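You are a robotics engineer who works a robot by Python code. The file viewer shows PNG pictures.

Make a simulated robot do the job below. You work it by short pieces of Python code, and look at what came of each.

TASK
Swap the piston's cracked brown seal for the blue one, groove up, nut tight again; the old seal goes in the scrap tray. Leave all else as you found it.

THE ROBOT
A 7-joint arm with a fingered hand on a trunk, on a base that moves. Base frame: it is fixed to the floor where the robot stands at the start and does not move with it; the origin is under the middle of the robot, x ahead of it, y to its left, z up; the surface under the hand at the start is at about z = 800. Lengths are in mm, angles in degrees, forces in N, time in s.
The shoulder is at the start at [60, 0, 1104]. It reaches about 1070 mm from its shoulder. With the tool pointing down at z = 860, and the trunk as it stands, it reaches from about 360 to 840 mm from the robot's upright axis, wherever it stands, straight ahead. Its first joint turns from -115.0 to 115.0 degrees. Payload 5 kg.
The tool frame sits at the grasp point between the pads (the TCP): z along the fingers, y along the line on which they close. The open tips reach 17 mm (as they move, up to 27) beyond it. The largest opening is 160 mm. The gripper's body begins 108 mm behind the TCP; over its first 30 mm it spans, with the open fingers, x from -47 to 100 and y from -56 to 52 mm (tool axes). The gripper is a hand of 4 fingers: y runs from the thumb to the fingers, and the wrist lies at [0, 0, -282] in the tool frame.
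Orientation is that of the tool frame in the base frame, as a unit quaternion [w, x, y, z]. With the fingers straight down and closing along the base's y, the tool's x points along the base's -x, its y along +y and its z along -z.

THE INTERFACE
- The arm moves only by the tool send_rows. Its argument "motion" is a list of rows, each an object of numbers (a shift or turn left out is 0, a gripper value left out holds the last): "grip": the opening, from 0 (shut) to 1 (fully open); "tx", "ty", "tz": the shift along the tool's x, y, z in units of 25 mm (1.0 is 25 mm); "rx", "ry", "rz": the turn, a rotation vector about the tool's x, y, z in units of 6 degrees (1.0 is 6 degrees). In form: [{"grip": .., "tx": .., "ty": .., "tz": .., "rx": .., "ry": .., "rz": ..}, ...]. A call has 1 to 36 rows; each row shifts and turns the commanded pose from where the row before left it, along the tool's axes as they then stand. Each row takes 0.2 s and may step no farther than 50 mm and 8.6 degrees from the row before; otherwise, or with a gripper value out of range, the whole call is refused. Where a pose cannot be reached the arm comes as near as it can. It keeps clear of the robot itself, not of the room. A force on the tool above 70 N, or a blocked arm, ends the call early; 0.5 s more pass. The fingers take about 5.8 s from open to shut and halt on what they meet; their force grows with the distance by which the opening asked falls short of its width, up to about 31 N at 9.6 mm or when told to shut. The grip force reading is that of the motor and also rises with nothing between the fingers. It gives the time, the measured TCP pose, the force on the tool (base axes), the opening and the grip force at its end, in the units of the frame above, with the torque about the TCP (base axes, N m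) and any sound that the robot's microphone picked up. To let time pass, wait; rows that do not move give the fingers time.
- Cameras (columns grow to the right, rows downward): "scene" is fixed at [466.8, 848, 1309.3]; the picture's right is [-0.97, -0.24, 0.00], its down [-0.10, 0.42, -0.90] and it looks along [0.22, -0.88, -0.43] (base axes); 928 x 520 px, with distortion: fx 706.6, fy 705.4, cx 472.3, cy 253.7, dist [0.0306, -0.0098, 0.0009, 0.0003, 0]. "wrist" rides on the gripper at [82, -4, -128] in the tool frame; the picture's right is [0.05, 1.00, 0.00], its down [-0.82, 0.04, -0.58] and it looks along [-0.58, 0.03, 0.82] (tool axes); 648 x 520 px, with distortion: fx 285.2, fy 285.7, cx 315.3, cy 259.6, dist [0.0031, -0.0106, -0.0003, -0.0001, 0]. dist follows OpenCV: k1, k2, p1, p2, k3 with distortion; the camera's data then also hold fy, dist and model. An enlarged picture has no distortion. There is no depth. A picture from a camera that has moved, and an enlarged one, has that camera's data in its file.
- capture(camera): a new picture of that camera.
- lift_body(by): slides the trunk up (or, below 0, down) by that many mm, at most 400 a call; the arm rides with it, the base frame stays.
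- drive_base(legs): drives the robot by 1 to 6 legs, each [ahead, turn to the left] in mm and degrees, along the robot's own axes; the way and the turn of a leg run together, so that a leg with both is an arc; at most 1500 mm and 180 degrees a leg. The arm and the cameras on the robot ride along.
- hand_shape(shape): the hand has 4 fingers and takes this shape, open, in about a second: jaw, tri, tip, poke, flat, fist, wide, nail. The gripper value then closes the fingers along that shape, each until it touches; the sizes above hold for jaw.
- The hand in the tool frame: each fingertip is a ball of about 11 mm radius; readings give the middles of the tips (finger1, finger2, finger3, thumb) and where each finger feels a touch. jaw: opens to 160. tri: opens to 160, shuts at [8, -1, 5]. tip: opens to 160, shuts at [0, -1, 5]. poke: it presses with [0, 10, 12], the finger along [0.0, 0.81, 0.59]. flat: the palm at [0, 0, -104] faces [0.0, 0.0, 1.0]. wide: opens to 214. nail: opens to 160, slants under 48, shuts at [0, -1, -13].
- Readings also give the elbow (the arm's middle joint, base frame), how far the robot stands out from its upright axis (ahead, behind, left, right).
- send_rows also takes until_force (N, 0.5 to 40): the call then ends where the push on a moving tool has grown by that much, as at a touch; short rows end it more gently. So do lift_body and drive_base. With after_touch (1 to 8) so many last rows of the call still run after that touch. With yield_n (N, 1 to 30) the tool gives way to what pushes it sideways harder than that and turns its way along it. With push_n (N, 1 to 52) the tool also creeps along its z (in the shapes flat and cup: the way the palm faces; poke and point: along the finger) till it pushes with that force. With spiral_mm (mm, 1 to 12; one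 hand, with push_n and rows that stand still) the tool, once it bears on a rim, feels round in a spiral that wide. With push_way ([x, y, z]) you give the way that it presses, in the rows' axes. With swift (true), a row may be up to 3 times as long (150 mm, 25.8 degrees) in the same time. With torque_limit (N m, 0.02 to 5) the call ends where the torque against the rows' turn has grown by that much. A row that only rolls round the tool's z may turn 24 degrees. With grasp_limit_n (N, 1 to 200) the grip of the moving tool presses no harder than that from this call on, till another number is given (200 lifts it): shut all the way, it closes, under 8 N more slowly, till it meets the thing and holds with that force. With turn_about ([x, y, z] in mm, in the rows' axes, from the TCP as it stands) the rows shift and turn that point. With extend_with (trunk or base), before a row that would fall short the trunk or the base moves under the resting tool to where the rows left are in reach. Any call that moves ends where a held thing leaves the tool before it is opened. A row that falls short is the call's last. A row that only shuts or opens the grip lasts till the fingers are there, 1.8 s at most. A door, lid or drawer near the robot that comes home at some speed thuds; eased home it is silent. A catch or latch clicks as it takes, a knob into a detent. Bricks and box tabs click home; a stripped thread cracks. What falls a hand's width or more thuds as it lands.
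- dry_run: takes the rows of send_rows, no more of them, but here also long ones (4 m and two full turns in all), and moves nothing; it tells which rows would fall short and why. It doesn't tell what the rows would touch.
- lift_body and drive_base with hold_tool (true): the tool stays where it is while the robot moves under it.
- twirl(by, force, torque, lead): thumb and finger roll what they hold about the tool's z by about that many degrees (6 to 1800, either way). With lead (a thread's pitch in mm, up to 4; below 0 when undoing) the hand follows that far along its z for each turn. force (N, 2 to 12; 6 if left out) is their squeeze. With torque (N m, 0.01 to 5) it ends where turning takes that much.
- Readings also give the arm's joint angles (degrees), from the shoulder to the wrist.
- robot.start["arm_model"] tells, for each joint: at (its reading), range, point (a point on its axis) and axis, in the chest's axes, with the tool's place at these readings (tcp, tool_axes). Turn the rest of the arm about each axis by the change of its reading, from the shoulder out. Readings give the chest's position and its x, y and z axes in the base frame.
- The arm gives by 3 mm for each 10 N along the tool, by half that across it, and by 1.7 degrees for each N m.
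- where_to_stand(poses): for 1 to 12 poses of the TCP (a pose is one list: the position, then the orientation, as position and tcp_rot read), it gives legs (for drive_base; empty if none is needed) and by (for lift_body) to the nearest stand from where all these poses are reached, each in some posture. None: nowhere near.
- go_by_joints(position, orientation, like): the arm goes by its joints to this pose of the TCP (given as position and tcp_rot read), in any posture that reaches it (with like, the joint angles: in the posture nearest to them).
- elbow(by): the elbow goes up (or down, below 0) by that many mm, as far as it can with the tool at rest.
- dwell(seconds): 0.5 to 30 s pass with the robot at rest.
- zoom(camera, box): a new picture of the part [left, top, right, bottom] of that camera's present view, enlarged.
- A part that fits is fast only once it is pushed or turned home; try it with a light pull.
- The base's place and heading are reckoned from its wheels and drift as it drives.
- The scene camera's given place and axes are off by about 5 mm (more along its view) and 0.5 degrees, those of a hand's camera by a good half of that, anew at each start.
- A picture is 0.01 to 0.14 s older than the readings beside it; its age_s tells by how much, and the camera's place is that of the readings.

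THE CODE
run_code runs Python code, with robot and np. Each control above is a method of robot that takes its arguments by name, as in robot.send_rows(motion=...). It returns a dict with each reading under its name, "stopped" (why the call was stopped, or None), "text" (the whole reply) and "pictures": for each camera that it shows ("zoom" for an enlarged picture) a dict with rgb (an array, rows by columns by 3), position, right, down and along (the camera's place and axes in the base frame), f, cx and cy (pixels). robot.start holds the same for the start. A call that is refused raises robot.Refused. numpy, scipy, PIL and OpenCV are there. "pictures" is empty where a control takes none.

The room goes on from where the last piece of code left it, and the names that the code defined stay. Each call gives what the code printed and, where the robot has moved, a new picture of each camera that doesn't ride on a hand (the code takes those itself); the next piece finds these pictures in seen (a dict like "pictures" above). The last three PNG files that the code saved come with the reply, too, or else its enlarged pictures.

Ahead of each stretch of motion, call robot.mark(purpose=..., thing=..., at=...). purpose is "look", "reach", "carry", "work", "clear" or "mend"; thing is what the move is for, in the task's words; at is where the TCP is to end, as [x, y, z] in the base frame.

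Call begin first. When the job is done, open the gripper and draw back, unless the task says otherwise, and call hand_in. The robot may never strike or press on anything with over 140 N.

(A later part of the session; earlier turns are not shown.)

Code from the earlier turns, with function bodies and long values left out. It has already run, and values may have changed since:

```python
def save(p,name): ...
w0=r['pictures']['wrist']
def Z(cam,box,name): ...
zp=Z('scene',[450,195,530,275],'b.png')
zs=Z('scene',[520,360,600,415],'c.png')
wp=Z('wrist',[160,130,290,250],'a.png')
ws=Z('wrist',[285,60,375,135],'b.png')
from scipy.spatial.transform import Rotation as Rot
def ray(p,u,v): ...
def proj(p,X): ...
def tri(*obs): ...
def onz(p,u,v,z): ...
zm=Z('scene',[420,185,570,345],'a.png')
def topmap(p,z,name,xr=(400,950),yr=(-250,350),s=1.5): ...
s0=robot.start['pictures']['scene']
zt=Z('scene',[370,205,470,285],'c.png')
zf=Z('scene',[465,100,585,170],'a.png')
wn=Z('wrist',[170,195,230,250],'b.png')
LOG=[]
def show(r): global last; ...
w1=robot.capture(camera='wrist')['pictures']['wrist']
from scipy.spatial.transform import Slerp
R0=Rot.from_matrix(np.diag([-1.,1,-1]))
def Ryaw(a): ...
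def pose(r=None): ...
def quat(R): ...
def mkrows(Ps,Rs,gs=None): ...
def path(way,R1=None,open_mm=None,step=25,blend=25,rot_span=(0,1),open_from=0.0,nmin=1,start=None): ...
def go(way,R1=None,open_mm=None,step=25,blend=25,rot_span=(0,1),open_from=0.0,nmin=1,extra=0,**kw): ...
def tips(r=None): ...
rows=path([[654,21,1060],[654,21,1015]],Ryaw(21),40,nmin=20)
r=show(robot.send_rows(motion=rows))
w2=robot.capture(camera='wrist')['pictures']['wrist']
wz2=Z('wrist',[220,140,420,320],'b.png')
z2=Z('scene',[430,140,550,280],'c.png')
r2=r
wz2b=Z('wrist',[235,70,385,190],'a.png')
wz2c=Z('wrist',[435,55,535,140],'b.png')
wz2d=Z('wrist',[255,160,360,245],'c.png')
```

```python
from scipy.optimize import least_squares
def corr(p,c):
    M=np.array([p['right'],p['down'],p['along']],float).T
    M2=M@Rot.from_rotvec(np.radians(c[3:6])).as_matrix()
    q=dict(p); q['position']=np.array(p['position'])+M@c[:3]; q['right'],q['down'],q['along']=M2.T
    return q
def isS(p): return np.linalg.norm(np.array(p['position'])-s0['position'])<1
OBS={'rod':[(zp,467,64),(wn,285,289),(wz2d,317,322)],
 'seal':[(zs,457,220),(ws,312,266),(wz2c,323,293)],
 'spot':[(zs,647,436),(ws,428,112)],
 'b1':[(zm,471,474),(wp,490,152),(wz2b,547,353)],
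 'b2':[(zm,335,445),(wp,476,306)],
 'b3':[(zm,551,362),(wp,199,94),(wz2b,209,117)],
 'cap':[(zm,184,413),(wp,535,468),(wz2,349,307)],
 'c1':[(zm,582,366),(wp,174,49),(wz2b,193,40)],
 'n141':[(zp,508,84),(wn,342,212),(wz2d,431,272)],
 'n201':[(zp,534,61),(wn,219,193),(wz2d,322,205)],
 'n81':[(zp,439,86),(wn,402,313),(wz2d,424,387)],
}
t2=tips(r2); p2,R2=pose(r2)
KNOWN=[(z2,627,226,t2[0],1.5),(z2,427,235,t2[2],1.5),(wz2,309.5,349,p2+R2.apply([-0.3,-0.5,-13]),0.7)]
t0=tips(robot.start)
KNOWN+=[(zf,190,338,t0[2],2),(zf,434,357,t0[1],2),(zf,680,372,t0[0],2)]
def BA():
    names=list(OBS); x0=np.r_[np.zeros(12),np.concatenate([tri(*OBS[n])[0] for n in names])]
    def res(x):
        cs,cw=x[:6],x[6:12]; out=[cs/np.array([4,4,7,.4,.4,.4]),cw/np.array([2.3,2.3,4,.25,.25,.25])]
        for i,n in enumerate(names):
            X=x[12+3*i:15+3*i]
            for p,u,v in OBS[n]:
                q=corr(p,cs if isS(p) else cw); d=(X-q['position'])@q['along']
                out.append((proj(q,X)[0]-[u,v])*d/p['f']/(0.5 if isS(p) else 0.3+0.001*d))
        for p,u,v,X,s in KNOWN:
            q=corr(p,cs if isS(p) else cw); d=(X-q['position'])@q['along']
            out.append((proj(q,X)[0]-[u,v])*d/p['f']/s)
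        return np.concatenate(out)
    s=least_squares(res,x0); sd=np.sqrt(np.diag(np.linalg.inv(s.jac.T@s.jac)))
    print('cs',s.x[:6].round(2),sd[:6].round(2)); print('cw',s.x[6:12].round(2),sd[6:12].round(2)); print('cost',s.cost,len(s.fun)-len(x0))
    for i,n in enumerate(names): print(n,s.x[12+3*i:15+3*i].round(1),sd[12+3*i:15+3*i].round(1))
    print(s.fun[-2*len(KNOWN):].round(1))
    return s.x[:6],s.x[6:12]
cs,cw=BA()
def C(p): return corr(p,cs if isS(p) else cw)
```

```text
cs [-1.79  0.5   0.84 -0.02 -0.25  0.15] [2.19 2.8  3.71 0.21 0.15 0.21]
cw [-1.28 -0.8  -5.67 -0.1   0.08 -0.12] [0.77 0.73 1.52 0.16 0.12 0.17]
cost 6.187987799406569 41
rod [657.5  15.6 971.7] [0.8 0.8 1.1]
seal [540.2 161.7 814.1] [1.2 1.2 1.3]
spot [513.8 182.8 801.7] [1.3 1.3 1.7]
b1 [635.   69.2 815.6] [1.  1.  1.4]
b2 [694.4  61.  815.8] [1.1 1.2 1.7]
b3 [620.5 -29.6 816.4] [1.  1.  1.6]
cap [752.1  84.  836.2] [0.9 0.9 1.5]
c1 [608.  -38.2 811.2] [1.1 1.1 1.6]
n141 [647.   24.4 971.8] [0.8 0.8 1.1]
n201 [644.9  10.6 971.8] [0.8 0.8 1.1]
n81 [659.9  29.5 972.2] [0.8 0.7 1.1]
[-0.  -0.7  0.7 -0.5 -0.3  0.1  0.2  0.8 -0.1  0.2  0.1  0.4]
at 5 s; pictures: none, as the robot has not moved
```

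```python
AX=np.array([657.5,15.7])
RN=Ryaw(21)
T=np.r_[AX,0]-RN.apply([-0.4,-0.6,0])
robot.mark(purpose='reach',thing='nut',at=[T[0],T[1],964])
r=go([[T[0],T[1],990],[T[0],T[1],969]],RN,35,step=14,blend=12); r3=r
wz3=Z('wrist',[240,190,390,310],'a.png')
z3=Z('scene',[440,170,540,270],'b.png')
print(proj(C(wz3),[[657.5,15.6,971.7]]),proj(C(wz3),tips()[[1,3]]),tips())
```

```text
{'stopped': None, 'time': 6.8, 'position': [658.6, 15.5, 967.7], 'tcp_rot': [0.001, -0.182, 0.983, 0.0], 'contact_force': [0.3, 0.4, 0.2], 'wrist_torque': [-0.02, -0.01, -0.02], 'opening': 34.7, 'grasp_force': 0.0, 'shape': 'nail', 'fingertips': [[31.2, 125.7, -15.7], [0.1, 27.9, -10.7], [-29.8, 123.4, -15.6], [-0.3, -29.6, -13.8]], 'joint angles': [7.6, 32.5, 12.7, 88.0, -27.4, 71.0, -123.7], "joints allow a turn about the tool's z of": [360.0, -60.0]}
[[338.81119884 255.38372032]] [[565.92332803 302.222129  ]
 [ 82.76359846 299.03721502]] [[584.4 121.7 983.3]
 [648.5  41.5 978.4]
 [642.2 141.4 983.3]
 [669.5 -12.  981.5]]
at 7 s; pictures: scene, a.png, b.png
```

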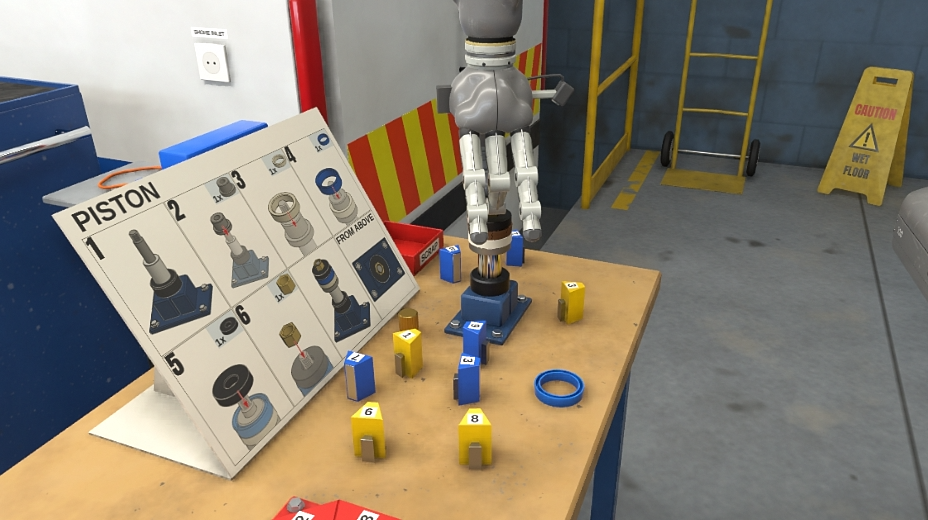

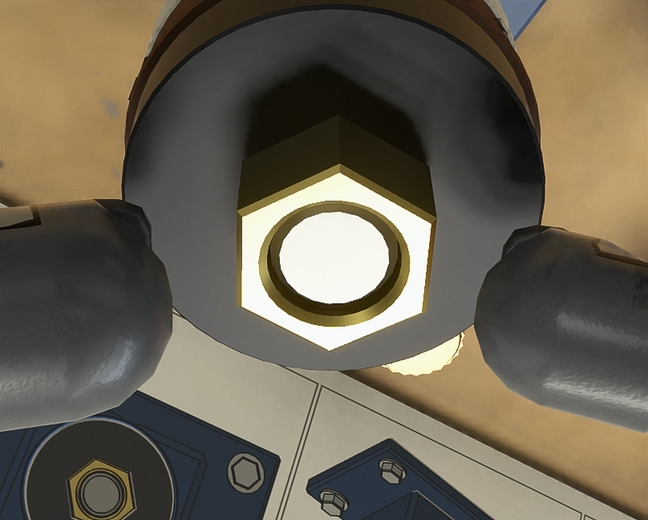

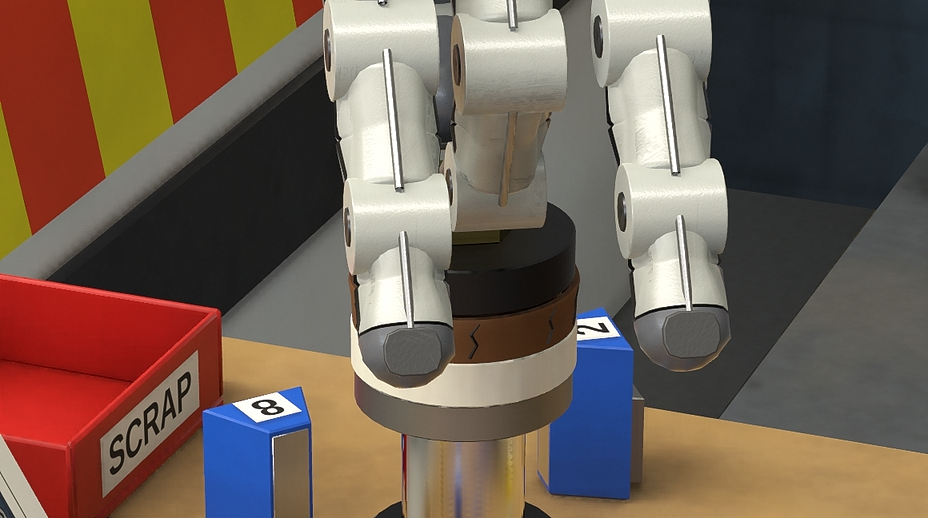

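```python
OBS['rod'].append((wz3,334,257)); OBS['n201'].append((wz3,339,163)); OBS['n141'].append((wz3,437,218))
p3,R3=pose(r3); KNOWN.append((wz3,324,310,p3+R3.apply([-0.1,-0.5,-12.3]),0.7))
cs,cw=BA()
r=go([[657.3,15.8,955]],RN,step=2.5,until_force=2.5); print(r['text'])
wz4=Z('wrist',[240,190,390,310],'a.png'); r4=r
```

```text
cs [-1.92  0.52  1.5  -0.02 -0.23  0.15] [2.17 2.77 3.57 0.2  0.15 0.2 ]
cw [-0.69 -1.34 -5.6  -0.12 -0.01 -0.18] [0.6  0.59 1.47 0.14 0.11 0.17]
cost 8.737673473669698 49
rod [657.3  15.5 971.6] [0.7 0.6 1. ]
seal [540.1 161.3 813.9] [1.1 1.1 1.3]
spot [513.7 182.4 801.6] [1.2 1.2 1.6]
b1 [634.8  69.  815.5] [0.9 0.9 1.3]
b2 [694.2  60.7 815.7] [1.  1.2 1.6]
b3 [620.3 -29.7 816.4] [0.9 0.9 1.5]
cap [751.8  83.7 836.1] [0.9 0.8 1.4]
c1 [607.7 -38.4 811.1] [0.9 1.  1.5]
n141 [646.8  24.3 971.7] [0.7 0.6 1. ]
n201 [644.8  10.5 971.7] [0.7 0.6 1. ]
n81 [659.5  29.5 972.1] [0.7 0.6 1. ]
[-0.1 -0.8  0.5 -0.5 -0.8  0.8  0.1  0.7 -0.1  0.2  0.1  0.4  0.7 -0.9]
{'stopped': None, 'time': 8.6, 'position': [656.1, 14.7, 955.6], 'tcp_rot': [-0.001, -0.183, 0.983, 0.001], 'contact_force': [-0.6, -0.4, -0.2], 'wrist_torque': [0.02, 0.01, 0.02], 'opening': 35.0, 'grasp_force': 0.1, 'shape': 'nail', 'fingertips': [[31.2, 125.7, -15.7], [0.4, 28.2, -11.7], [-29.8, 123.4, -15.6], [0.5, -31.5, -13.6]], 'joint angles': [7.8, 33.0, 12.7, 89.1, -26.9, 69.0, -122.9], "joints allow a turn about the tool's z of": [360.0, -60.0]}
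time: 8.6
position: [656.1, 14.7, 955.6]
tcp_rot: [-0.001, -0.183, 0.983, 0.001]
contact_force: [-0.6, -0.4, -0.2]
wrist_torque: [0.02, 0.01, 0.02]
opening: 35.0
grasp_force: 0.1
shape: nail
fingertips: [[31.2, 125.7, -15.7], [0.4, 28.2, -11.7], [-29.8, 123.4, -15.6], [0.5, -31.5, -13.6]]
joint angles: [7.8, 33.0, 12.7, 89.1, -26.9, 69.0, -122.9]
elbow: [301.1, -20.3, 1405.4]
joints allow a turn about the tool's z of: [360.0, -60.0]
trunk travel left (down, up): [-713.0, 277.0]
robot x, y, heading: [-0.9, -3.2, -0.2]
stands out: [711.0, 302.0, 345.0, 345.0]
chest position: [0.7, 0.2, 1104.8]
chest axes: [[1.0, 0.0, 0.0001], [0.0, 1.0, 0.0], [-0.0001, 0.0, 1.0]]
at 9 s; pictures: scene, a.png
```

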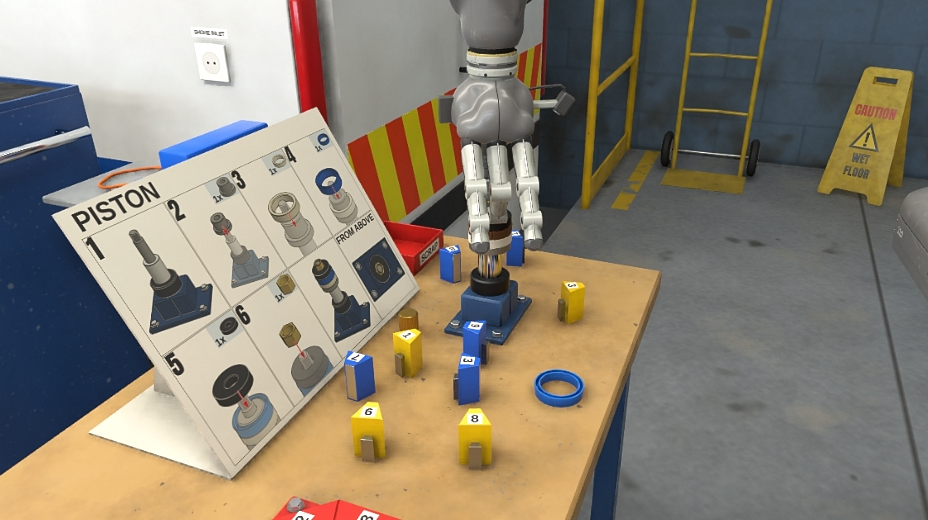

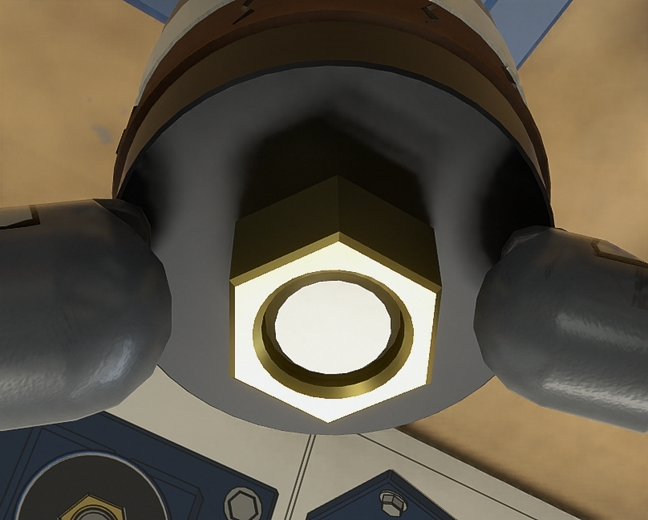

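```python
def ell_pts(p,c,rad,n=72):
    a=np.linspace(0,2*np.pi,n,endpoint=False)
    return proj(p,np.stack([c[0]+rad*np.cos(a),c[1]+rad*np.sin(a),np.full(n,c[2])],1))
def fitc(p,uvs,z=None,rad=None,z0=950):
    # horizontal circle from rim pixels, given z or radius
    def at(z):
        P=[]
        for u,v in uvs:
            o,d=ray(p,u,v); P.append((o+d*(z-o[2])/d[2])[:2])
        P=np.array(P); A=np.c_[2*P,np.ones(len(P))]; s=np.linalg.lstsq(A,(P**2).sum(1),rcond=None)[0]
        r_=np.sqrt(s[2]+s[0]**2+s[1]**2); return s[:2],r_,np.std(np.linalg.norm(P-s[:2],axis=1))
    if z is None:
        c,r_,e=at(z0); z=p['position'][2]-(p['position'][2]-z0)*rad/r_
    c,r_,e=at(z); return np.r_[c,z].round(2),round(r_,2),round(e,2)
def intool(X,r): 
    p,R=pose(r); return R.inv().apply(np.array(X)-p).round(2)
H2=[(322,205),(431,272),(424,387),(314,435),(208,377),(207,263)]
H3=[(339,163),(437,218),(427,312),(330,351),(239,305),(238,211)]
H4=[(339,232),(441,288),(431,384),(329,423),(231,376),(230,281)]
for p,H,r_ in((wz2d,H2,r2),(wz3,H3,r3),(wz4,H4,r4)):
    a=fitc(C(p),H,rad=13.856); print(a,intool(a[0],r_),fitc(C(p),H,z=971.7))
o,d=ray(C(wz4),339,232); X=o+d*(971.7-o[2])/d[2]; o,d=ray(C(wz4),339,175); t=np.linalg.norm(X[:2]-o[:2])/np.linalg.norm(d[:2]); print(X,o+d*t)
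print(intool(onz(C(wz4),323,310,968.3),r4))
```

```text
(array([657.39,  15.92, 971.48]), np.float64(13.86), np.float64(0.07)) [-1.33 -5.73 43.71] (array([657.29,  15.88, 971.7 ]), np.float64(13.84), np.float64(0.07))
(array([657.65,  15.59, 972.18]), np.float64(13.86), np.float64(0.05)) [ 0.85  0.42 -4.48] (array([657.94,  15.73, 971.7 ]), np.float64(13.91), np.float64(0.05))
(array([657.01,  15.68, 972.12]), np.float64(13.86), np.float64(0.07)) [ -1.18   0.63 -16.52] (array([657.3 ,  15.81, 971.7 ]), np.float64(13.91), np.float64(0.07))
[644.34751086  10.58497583 971.7       ] [644.30742615  10.6701709  959.02199626]
[ -0.68  -0.67 -12.7 ]
at 9 s; pictures: none, as the robot has not moved
```

```python
r=show(robot.send_rows(motion=[dict(tx=-0.2/25,ty=0.6/25,grip=28/160),dict(tx=-0.2/25,ty=0.6/25)]))
robot.mark(purpose='work',thing='nut',at=[657,16,958])
r=show(robot.twirl(by=-360,force=8,torque=2.0,lead=-2)); print(r['text']); r5=r
wz5=Z('wrist',[240,190,390,310],'a.png')
z5=Z('scene',[440,170,540,270],'b.png')
```

```text
{'stopped': None, 'time': 9.8, 'position': [656.8, 16.1, 954.8], 'tcp_rot': [0.001, -0.182, 0.983, 0.001], 'contact_force': [0.3, 0.4, -0.5], 'wrist_torque': [0.02, -0.01, -0.02], 'opening': 27.8, 'grasp_force': 0.1, 'shape': 'nail', 'fingertips': [[31.2, 125.7, -15.7], [-0.1, 24.6, -11.9], [-29.8, 123.4, -15.6], [0.1, -27.1, -13.7]], 'joint angles': [7.7, 33.0, 12.8, 89.1, -27.0, 69.0, -122.8], "joints allow a turn about the tool's z of": [360.0, -60.0]}
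{'stopped': None, 'time': 37.5, 'position': [657.5, 17.5, 956.7], 'tcp_rot': [0.001, -0.185, 0.983, 0.002], 'contact_force': [-0.5, -0.1, -0.5], 'mean force': [-0.46, 0.2, 0.01], 'wrist_torque': [-0.04, -0.01, -0.02], 'opening': 28.6, 'grasp_force': 0.0, 'shape': 'nail', 'fingertips': [[30.4, 122.8, -13.4], [-0.2, 24.9, -11.1], [-30.2, 123.9, -14.6], [-0.4, -28.5, -13.3]], 'joint angles': [10.6, 33.4, 16.9, 89.1, -29.3, 69.2, -121.5], 'fingers rolled': -360.0, 'strokes': 3}
time: 37.5
position: [657.5, 17.5, 956.7]
tcp_rot: [0.001, -0.185, 0.983, 0.002]
contact_force: [-0.5, -0.1, -0.5]
mean force: [-0.46, 0.2, 0.01]
wrist_torque: [-0.04, -0.01, -0.02]
opening: 28.6
grasp_force: 0.0
shape: nail
fingertips: [[30.4, 122.8, -13.4], [-0.2, 24.9, -11.1], [-30.2, 123.9, -14.6], [-0.4, -28.5, -13.3]]
joint angles: [10.6, 33.4, 16.9, 89.1, -29.3, 69.2, -121.5]
elbow: [306.2, -33.3, 1410.3]
trunk travel left (down, up): [-713.0, 277.0]
robot x, y, heading: [-0.9, -3.2, -0.2]
stands out: [711.0, 302.0, 345.0, 345.0]
chest position: [0.9, 0.2, 1104.8]
chest axes: [[1.0, 0.0, -0.0001], [0.0, 1.0, -0.0001], [0.0001, 0.0001, 1.0]]
fingers rolled: -360.0
strokes: 3
at 38 s; pictures: scene, a.png, b.png
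```

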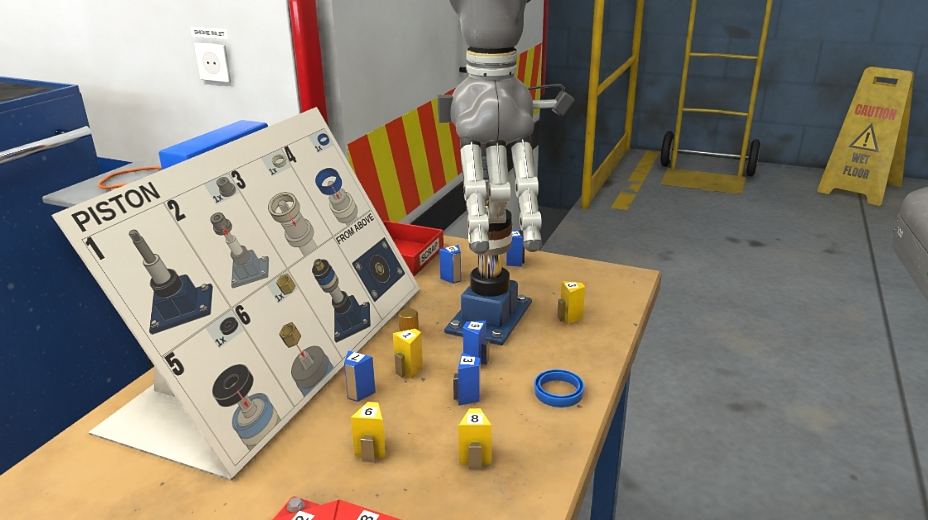

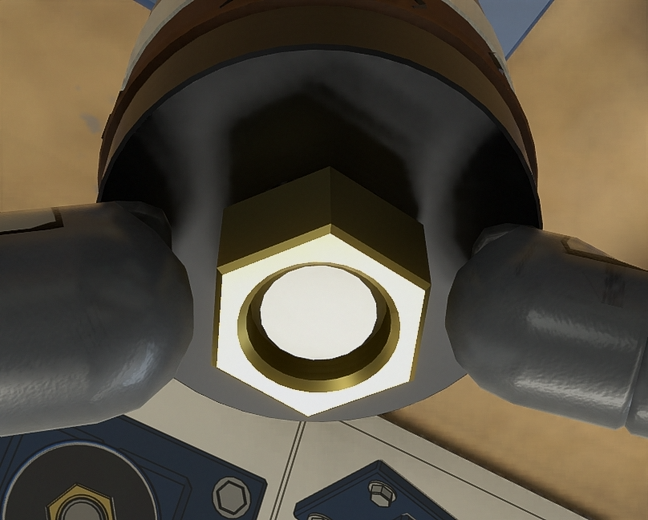

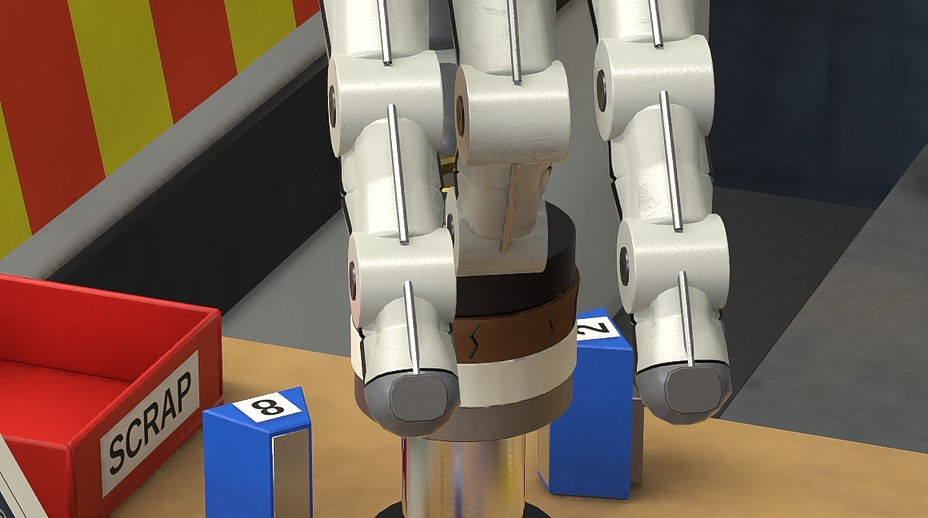

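```python
robot.mark(purpose='work',thing='nut',at=[657,16,968])
r=show(robot.twirl(by=-1800,force=8,torque=2.0,lead=-2)); print(r['text']); r6=r
wz6=Z('wrist',[240,190,390,310],'a.png')
z6=Z('scene',[440,170,540,270],'b.png')
```

```text
{'stopped': None, 'time': 101.8, 'position': [656.8, 17.0, 960.9], 'tcp_rot': [0.002, -0.52, 0.854, 0.005], 'contact_force': [-0.6, 0.1, 0.1], 'mean force': [-0.3, -0.33, -0.28], 'wrist_torque': [0.01, 0.0, 0.01], 'opening': 26.9, 'grasp_force': 0.0, 'shape': 'nail', 'fingertips': [[29.7, 122.1, -12.3], [-0.3, 23.5, -10.8], [-30.6, 121.7, -12.0], [-0.7, -27.5, -14.6]], 'joint angles': [19.0, 35.1, 28.8, 88.8, -37.4, 71.5, -158.4], 'fingers rolled': -940.0, 'strokes': 6}
time: 101.8
position: [656.8, 17.0, 960.9]
tcp_rot: [0.002, -0.52, 0.854, 0.005]
contact_force: [-0.6, 0.1, 0.1]
mean force: [-0.3, -0.33, -0.28]
wrist_torque: [0.01, 0.0, 0.01]
opening: 26.9
grasp_force: 0.0
shape: nail
fingertips: [[29.7, 122.1, -12.3], [-0.3, 23.5, -10.8], [-30.6, 121.7, -12.0], [-0.7, -27.5, -14.6]]
joint angles: [19.0, 35.1, 28.8, 88.8, -37.4, 71.5, -158.4]
elbow: [304.3, -64.6, 1400.4]
trunk travel left (down, up): [-713.0, 277.0]
robot x, y, heading: [-0.9, -3.2, -0.2]
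stands out: [745.0, 302.0, 345.0, 345.0]
chest position: [0.9, 0.2, 1104.8]
chest axes: [[1.0, 0.0, -0.0001], [0.0, 1.0, 0.0], [0.0001, 0.0, 1.0]]
fingers rolled: -940.0
strokes: 6
at 102 s; pictures: scene, a.png, b.png
```

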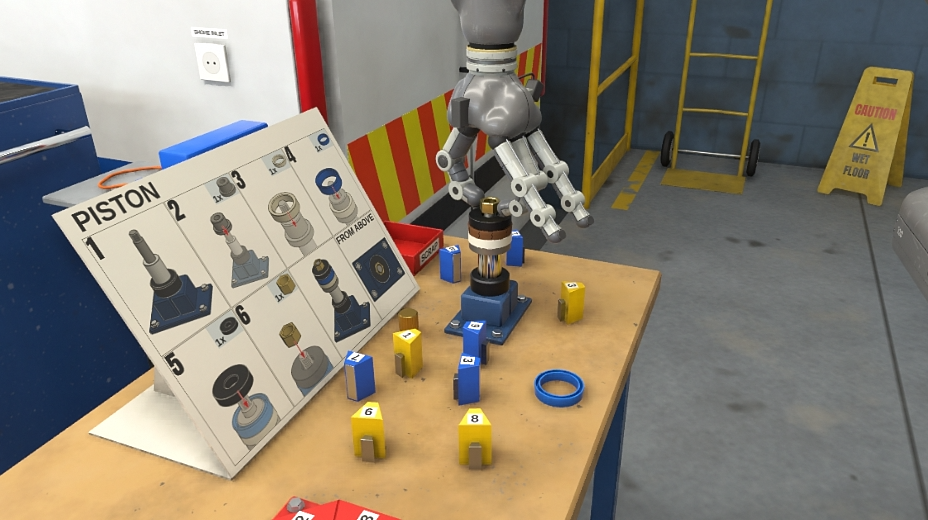

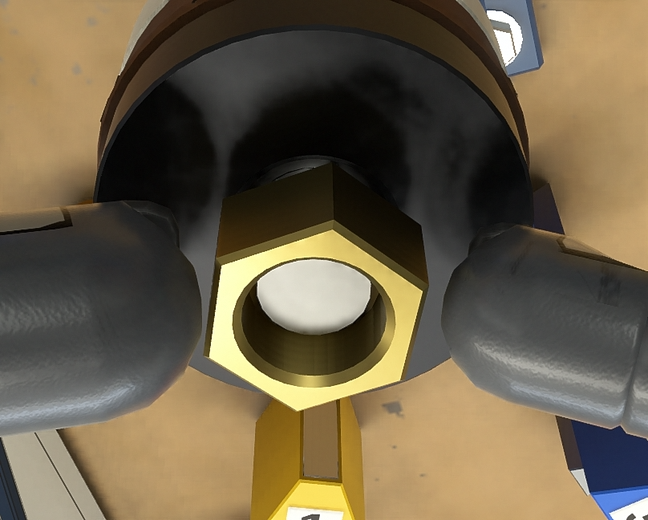

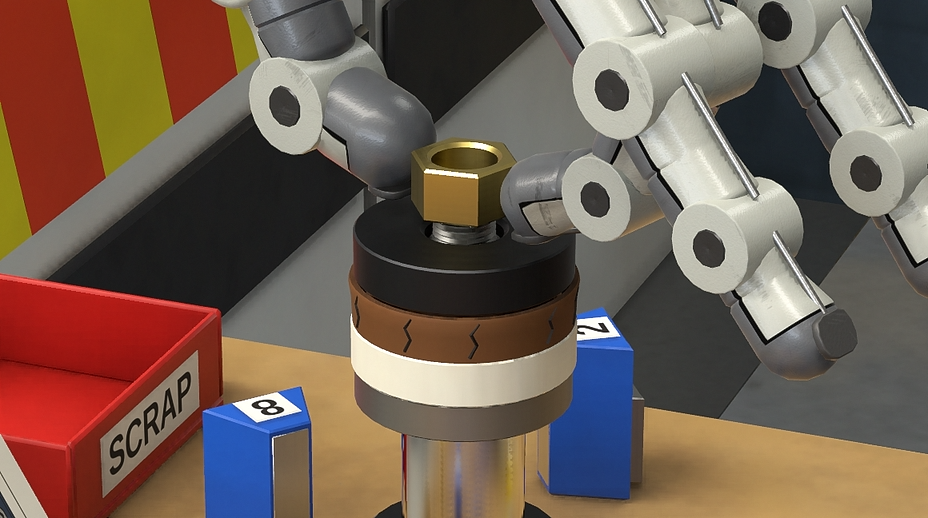

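```python
r=show(robot.twirl(by=-1440,force=8,torque=2.0,lead=-2)); print(r['text']); r7=r
wz7=Z('wrist',[240,190,390,310],'a.png')
z7=Z('scene',[440,170,540,270],'b.png')
```

```text
{'stopped': 'it has come off its thread and is still held', 'time': 116.5, 'position': [657.4, 17.2, 966.2], 'tcp_rot': [0.002, -0.522, 0.853, 0.006], 'contact_force': [0.1, 0.8, -0.6], 'wrist_torque': [-0.01, 0.0, 0.0], 'opening': 19.1, 'grasp_force': 8.3, 'shape': 'nail', 'fingertips': [[29.6, 97.5, 4.5], [0.3, 20.2, -10.6], [-30.0, 93.7, 4.0], [-0.1, -22.6, -15.7]], 'touch': [None, [1.1, 11.1, -11.8], None, [-1.0, -13.4, -16.1]], 'joint angles': [19.2, 34.9, 29.1, 88.3, -37.8, 72.3, -159.0], 'fingers rolled': -180.0, 'strokes': 2}
time: 116.5
position: [657.4, 17.2, 966.2]
tcp_rot: [0.002, -0.522, 0.853, 0.006]
contact_force: [0.1, 0.8, -0.6]
wrist_torque: [-0.01, 0.0, 0.0]
opening: 19.1
grasp_force: 8.3
shape: nail
fingertips: [[29.6, 97.5, 4.5], [0.3, 20.2, -10.6], [-30.0, 93.7, 4.0], [-0.1, -22.6, -15.7]]
touch: [-, [1.1, 11.1, -11.8], -, [-1.0, -13.4, -16.1]]
joint angles: [19.2, 34.9, 29.1, 88.3, -37.8, 72.3, -159.0]
elbow: [303.4, -62.3, 1402.1]
trunk travel left (down, up): [-713.0, 277.0]
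robot x, y, heading: [-0.9, -3.2, -0.2]
stands out: [744.0, 302.0, 345.0, 345.0]
chest position: [0.9, 0.1, 1104.8]
chest axes: [[1.0, 0.0, -0.0001], [0.0, 1.0, 0.0], [0.0001, 0.0, 1.0]]
fingers rolled: -180.0
strokes: 2
stopped: it has come off its thread and is still held
at 117 s; pictures: scene, a.png, b.png
```

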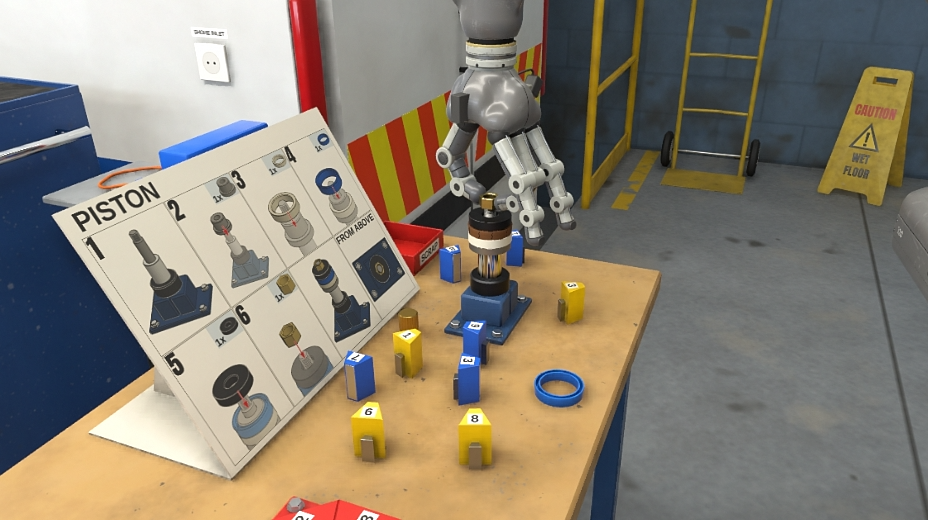

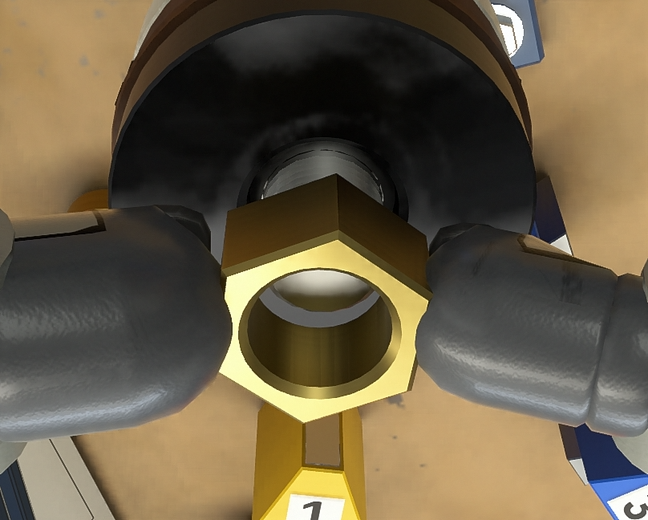

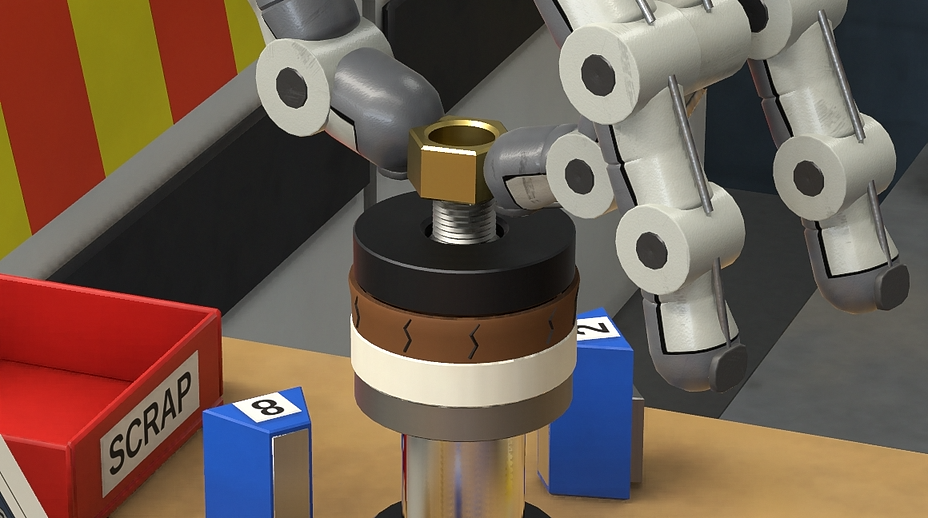

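```python
topmap(C(w0),801.5,'a.png'); topmap(C(w2),801.5,'b.png')
print([onz(C(w0),u,v,801.5) for u,v in[(160,2),(300,36),(450,73)]])
print('tray rim',[onz(C(w2),u,v,836) for u,v in[(118,176),(203,218),(87,251),(101,187)]])
print('tray rim',[onz(C(zt),u,v,836) for u,v in[(424,328),(610,160),(239,101)]],onz(C(zt),428,460,801.5))
wt=wz7
RP=Ryaw(68)
rows=path([[657.4,17,1010],[520,72,1010],[516,74,812]],RP,step=32,blend=45,rot_span=(0.1,0.8))
print(len(rows),robot.dry_run(motion=rows)['text'])
```

```text
[array([450.1, -47.9, 801.5]), array([474.6, 121. , 801.5]), array([502.4, 322.1, 801.5])]
tray rim [array([ 764. , -168.4,  836. ]), array([777.2, -72.3, 836. ]), array([ 887.6, -201.3,  836. ]), array([ 785.4, -185.5,  836. ])]
tray rim [array([800.4, -83.8, 836. ]), array([ 785.6, -190.7,  836. ]), array([ 892.9, -205.1,  836. ])] [800.2 -81.9 801.5]
15 every row is in reach
fingertips at the last pose, as now bent (base frame): [[414.0, 83.0, 808.0], [497.0, 82.0, 823.0], [440.0, 137.0, 808.0], [537.0, 65.0, 827.0]]
at 117 s; pictures: scene, a.png, b.png
```

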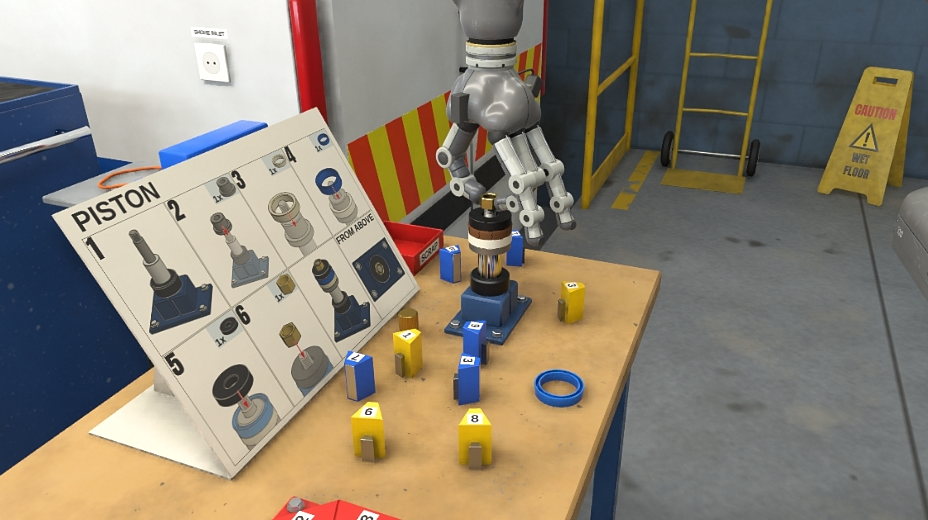

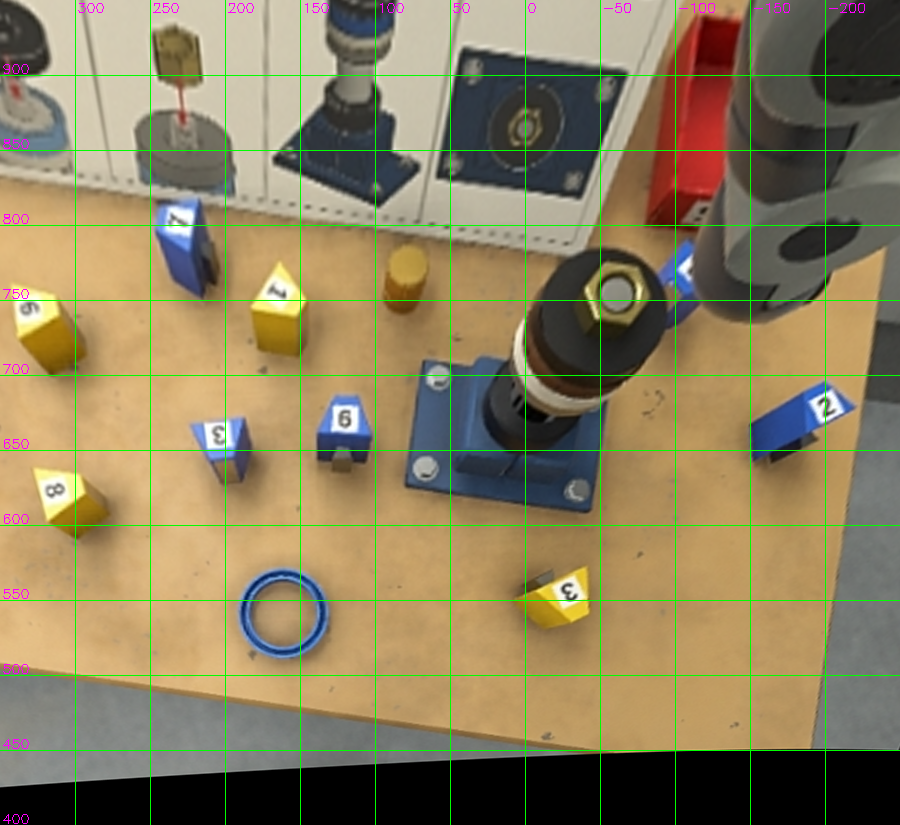

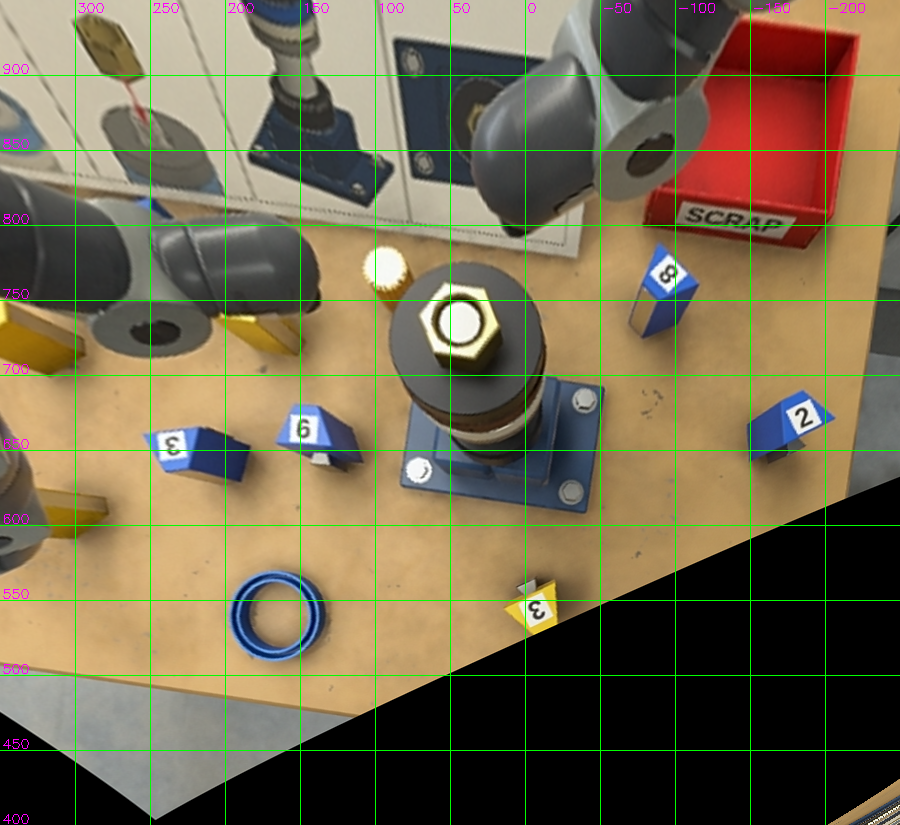

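```python
RP=Ryaw(63)
robot.mark(purpose='carry',thing='nut',at=[518,76,798])
r=go([[657.4,17,1005],[522,74,1005],[518,76,810]],RP,step=30,blend=45,rot_span=(0.1,0.8))
wz8=Z('wrist',[240,190,390,310],'a.png')
if r['stopped'] is None and r['grasp_force']>2:
    p,R=pose(); r=go([[p[0],p[1],794]],None,step=2.2,until_force=2.0); r9=r
    wz9=Z('wrist',[240,190,390,310],'b.png')
z9=Z('scene',[520,300,640,390],'c.png')
```

```text
{'stopped': None, 'time': 120.0, 'position': [518.9, 75.1, 809.6], 'tcp_rot': [0.001, -0.522, 0.853, 0.003], 'contact_force': [-0.3, -0.2, -0.9], 'wrist_torque': [0.0, 0.06, 0.0], 'opening': 17.7, 'grasp_force': 31.3, 'shape': 'nail', 'fingertips': [[29.8, 95.6, 3.1], [0.9, 19.9, -12.2], [-30.3, 95.1, 4.0], [0.2, -21.4, -15.0]], 'touch': [None, [1.3, 11.4, -12.9], None, [-1.2, -12.9, -13.7]], 'joint angles': [12.9, 34.3, 25.6, 118.8, -36.0, 37.7, -131.1], "joints allow a turn about the tool's z of": [360.0, -60.0]}
{'stopped': "stopped in row 8: the force on the tool changed by as much as was asked; the commanded pose now lies on the row's line, as far along as the tool got", 'time': 122.1, 'position': [517.7, 76.0, 797.9], 'tcp_rot': [-0.002, -0.521, 0.854, -0.001], 'contact_force': [-0.4, 0.0, 0.7], 'wrist_torque': [0.01, -0.01, -0.02], 'opening': 17.7, 'grasp_force': 31.1, 'shape': 'nail', 'fingertips': [[29.8, 95.6, 3.1], [0.9, 19.9, -12.2], [-30.3, 95.1, 4.0], [0.2, -21.4, -15.0]], 'touch': [None, [-0.3, 11.8, -12.1], None, [-0.7, -13.2, -14.3]], 'joint angles': [11.4, 35.6, 24.3, 118.7, -37.1, 36.3, -129.2], "joints allow a turn about the tool's z of": [360.0, -60.0], 'stopped in row 8': "the force on the tool changed by as much as was asked; the commanded pose now lies on the row's line, as far along as the tool got"}
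at 122 s; pictures: scene, a.png, b.png, c.png
```

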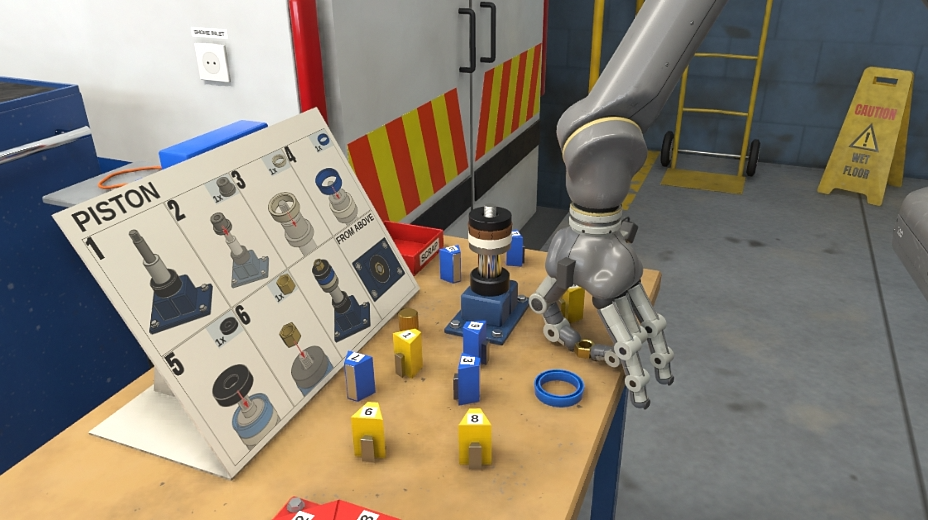

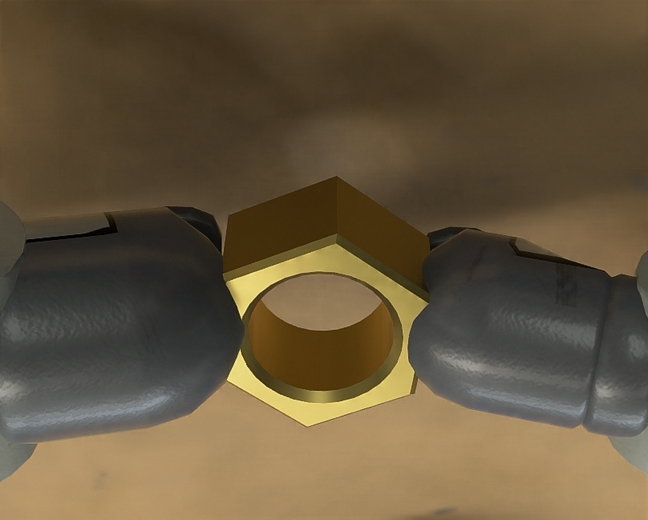

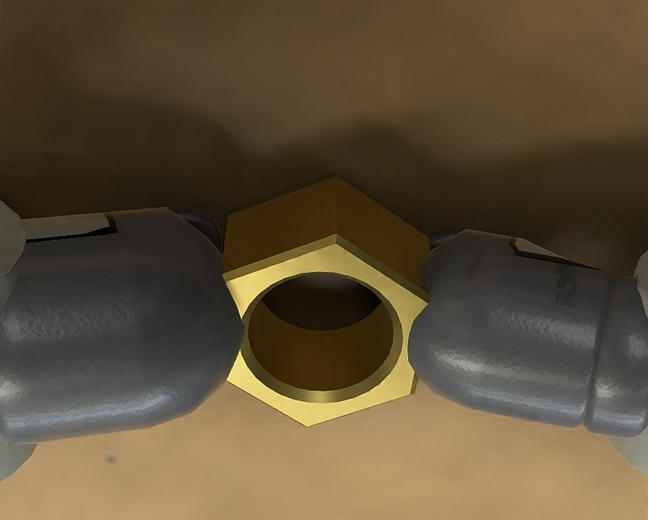

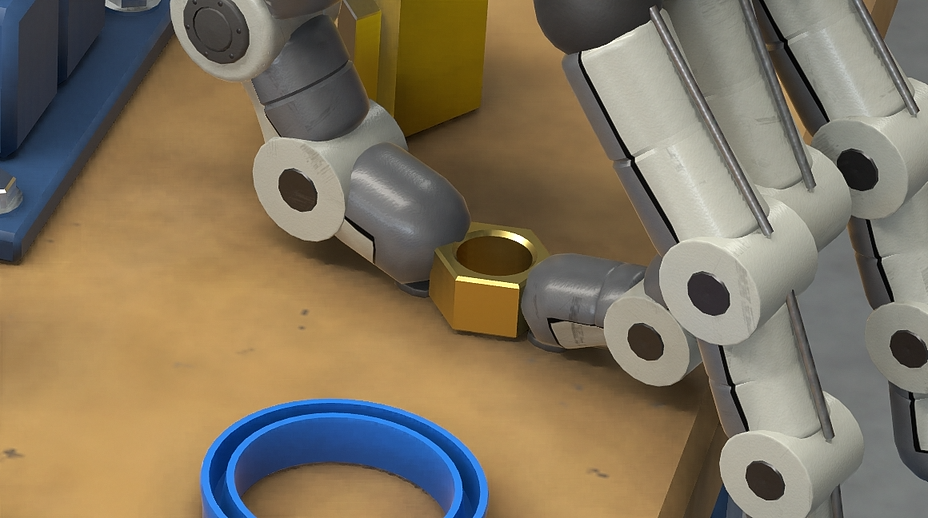

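```python
robot.mark(purpose='clear',thing='nut',at=[518,76,835])
r=show(robot.send_rows(motion=[dict(grip=34/160),dict(tz=-5/25),dict(tz=-12/25),dict(tz=-20/25)])); r10=r
wz10=Z('wrist',[240,150,390,270],'a.png')
robot.mark(purpose='reach',thing='black washer',at=[657,16,961])
r=go([[520,75,1020],[656.8,15.9,1020],[656.8,15.9,985]],RP,74,step=30,blend=45); r11=r
wz11=Z('wrist',[200,140,430,324],'b.png')
z11=Z('scene',[440,170,540,270],'c.png'); print(tips())
```

```text
{'stopped': None, 'time': 124.2, 'position': [518.9, 76.7, 834.7], 'tcp_rot': [-0.001, -0.521, 0.854, -0.001], 'contact_force': [1.2, -0.4, 1.5], 'wrist_torque': [0.01, 0.0, 0.04], 'opening': 32.0, 'grasp_force': 0.0, 'shape': 'nail', 'fingertips': [[30.4, 124.7, -15.3], [-0.6, 27.6, -12.0], [-29.4, 124.3, -14.5], [-0.2, -29.8, -13.9]], 'joint angles': [13.6, 31.3, 27.2, 118.8, -35.2, 41.0, -132.8], "joints allow a turn about the tool's z of": [360.0, -50.0]}
{'stopped': None, 'time': 127.7, 'position': [656.1, 15.7, 984.1], 'tcp_rot': [0.002, -0.525, 0.851, 0.002], 'contact_force': [0.4, -0.1, -0.1], 'wrist_torque': [0.0, 0.0, 0.01], 'opening': 73.7, 'grasp_force': 0.1, 'shape': 'nail', 'fingertips': [[29.9, 122.1, -13.8], [-0.4, 47.5, 6.5], [-29.4, 124.3, -14.5], [-0.1, -49.9, 5.0]], 'joint angles': [19.6, 33.5, 29.8, 87.9, -38.6, 74.5, -160.1], "joints allow a turn about the tool's z of": [360.0, -20.0]}
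[[533.5  43.7 997.9]
 [613.8  37.4 977.7]
 [558.2  97.7 998.9]
 [700.7  -6.6 979. ]]
at 128 s; pictures: scene, a.png, b.png, c.png
```

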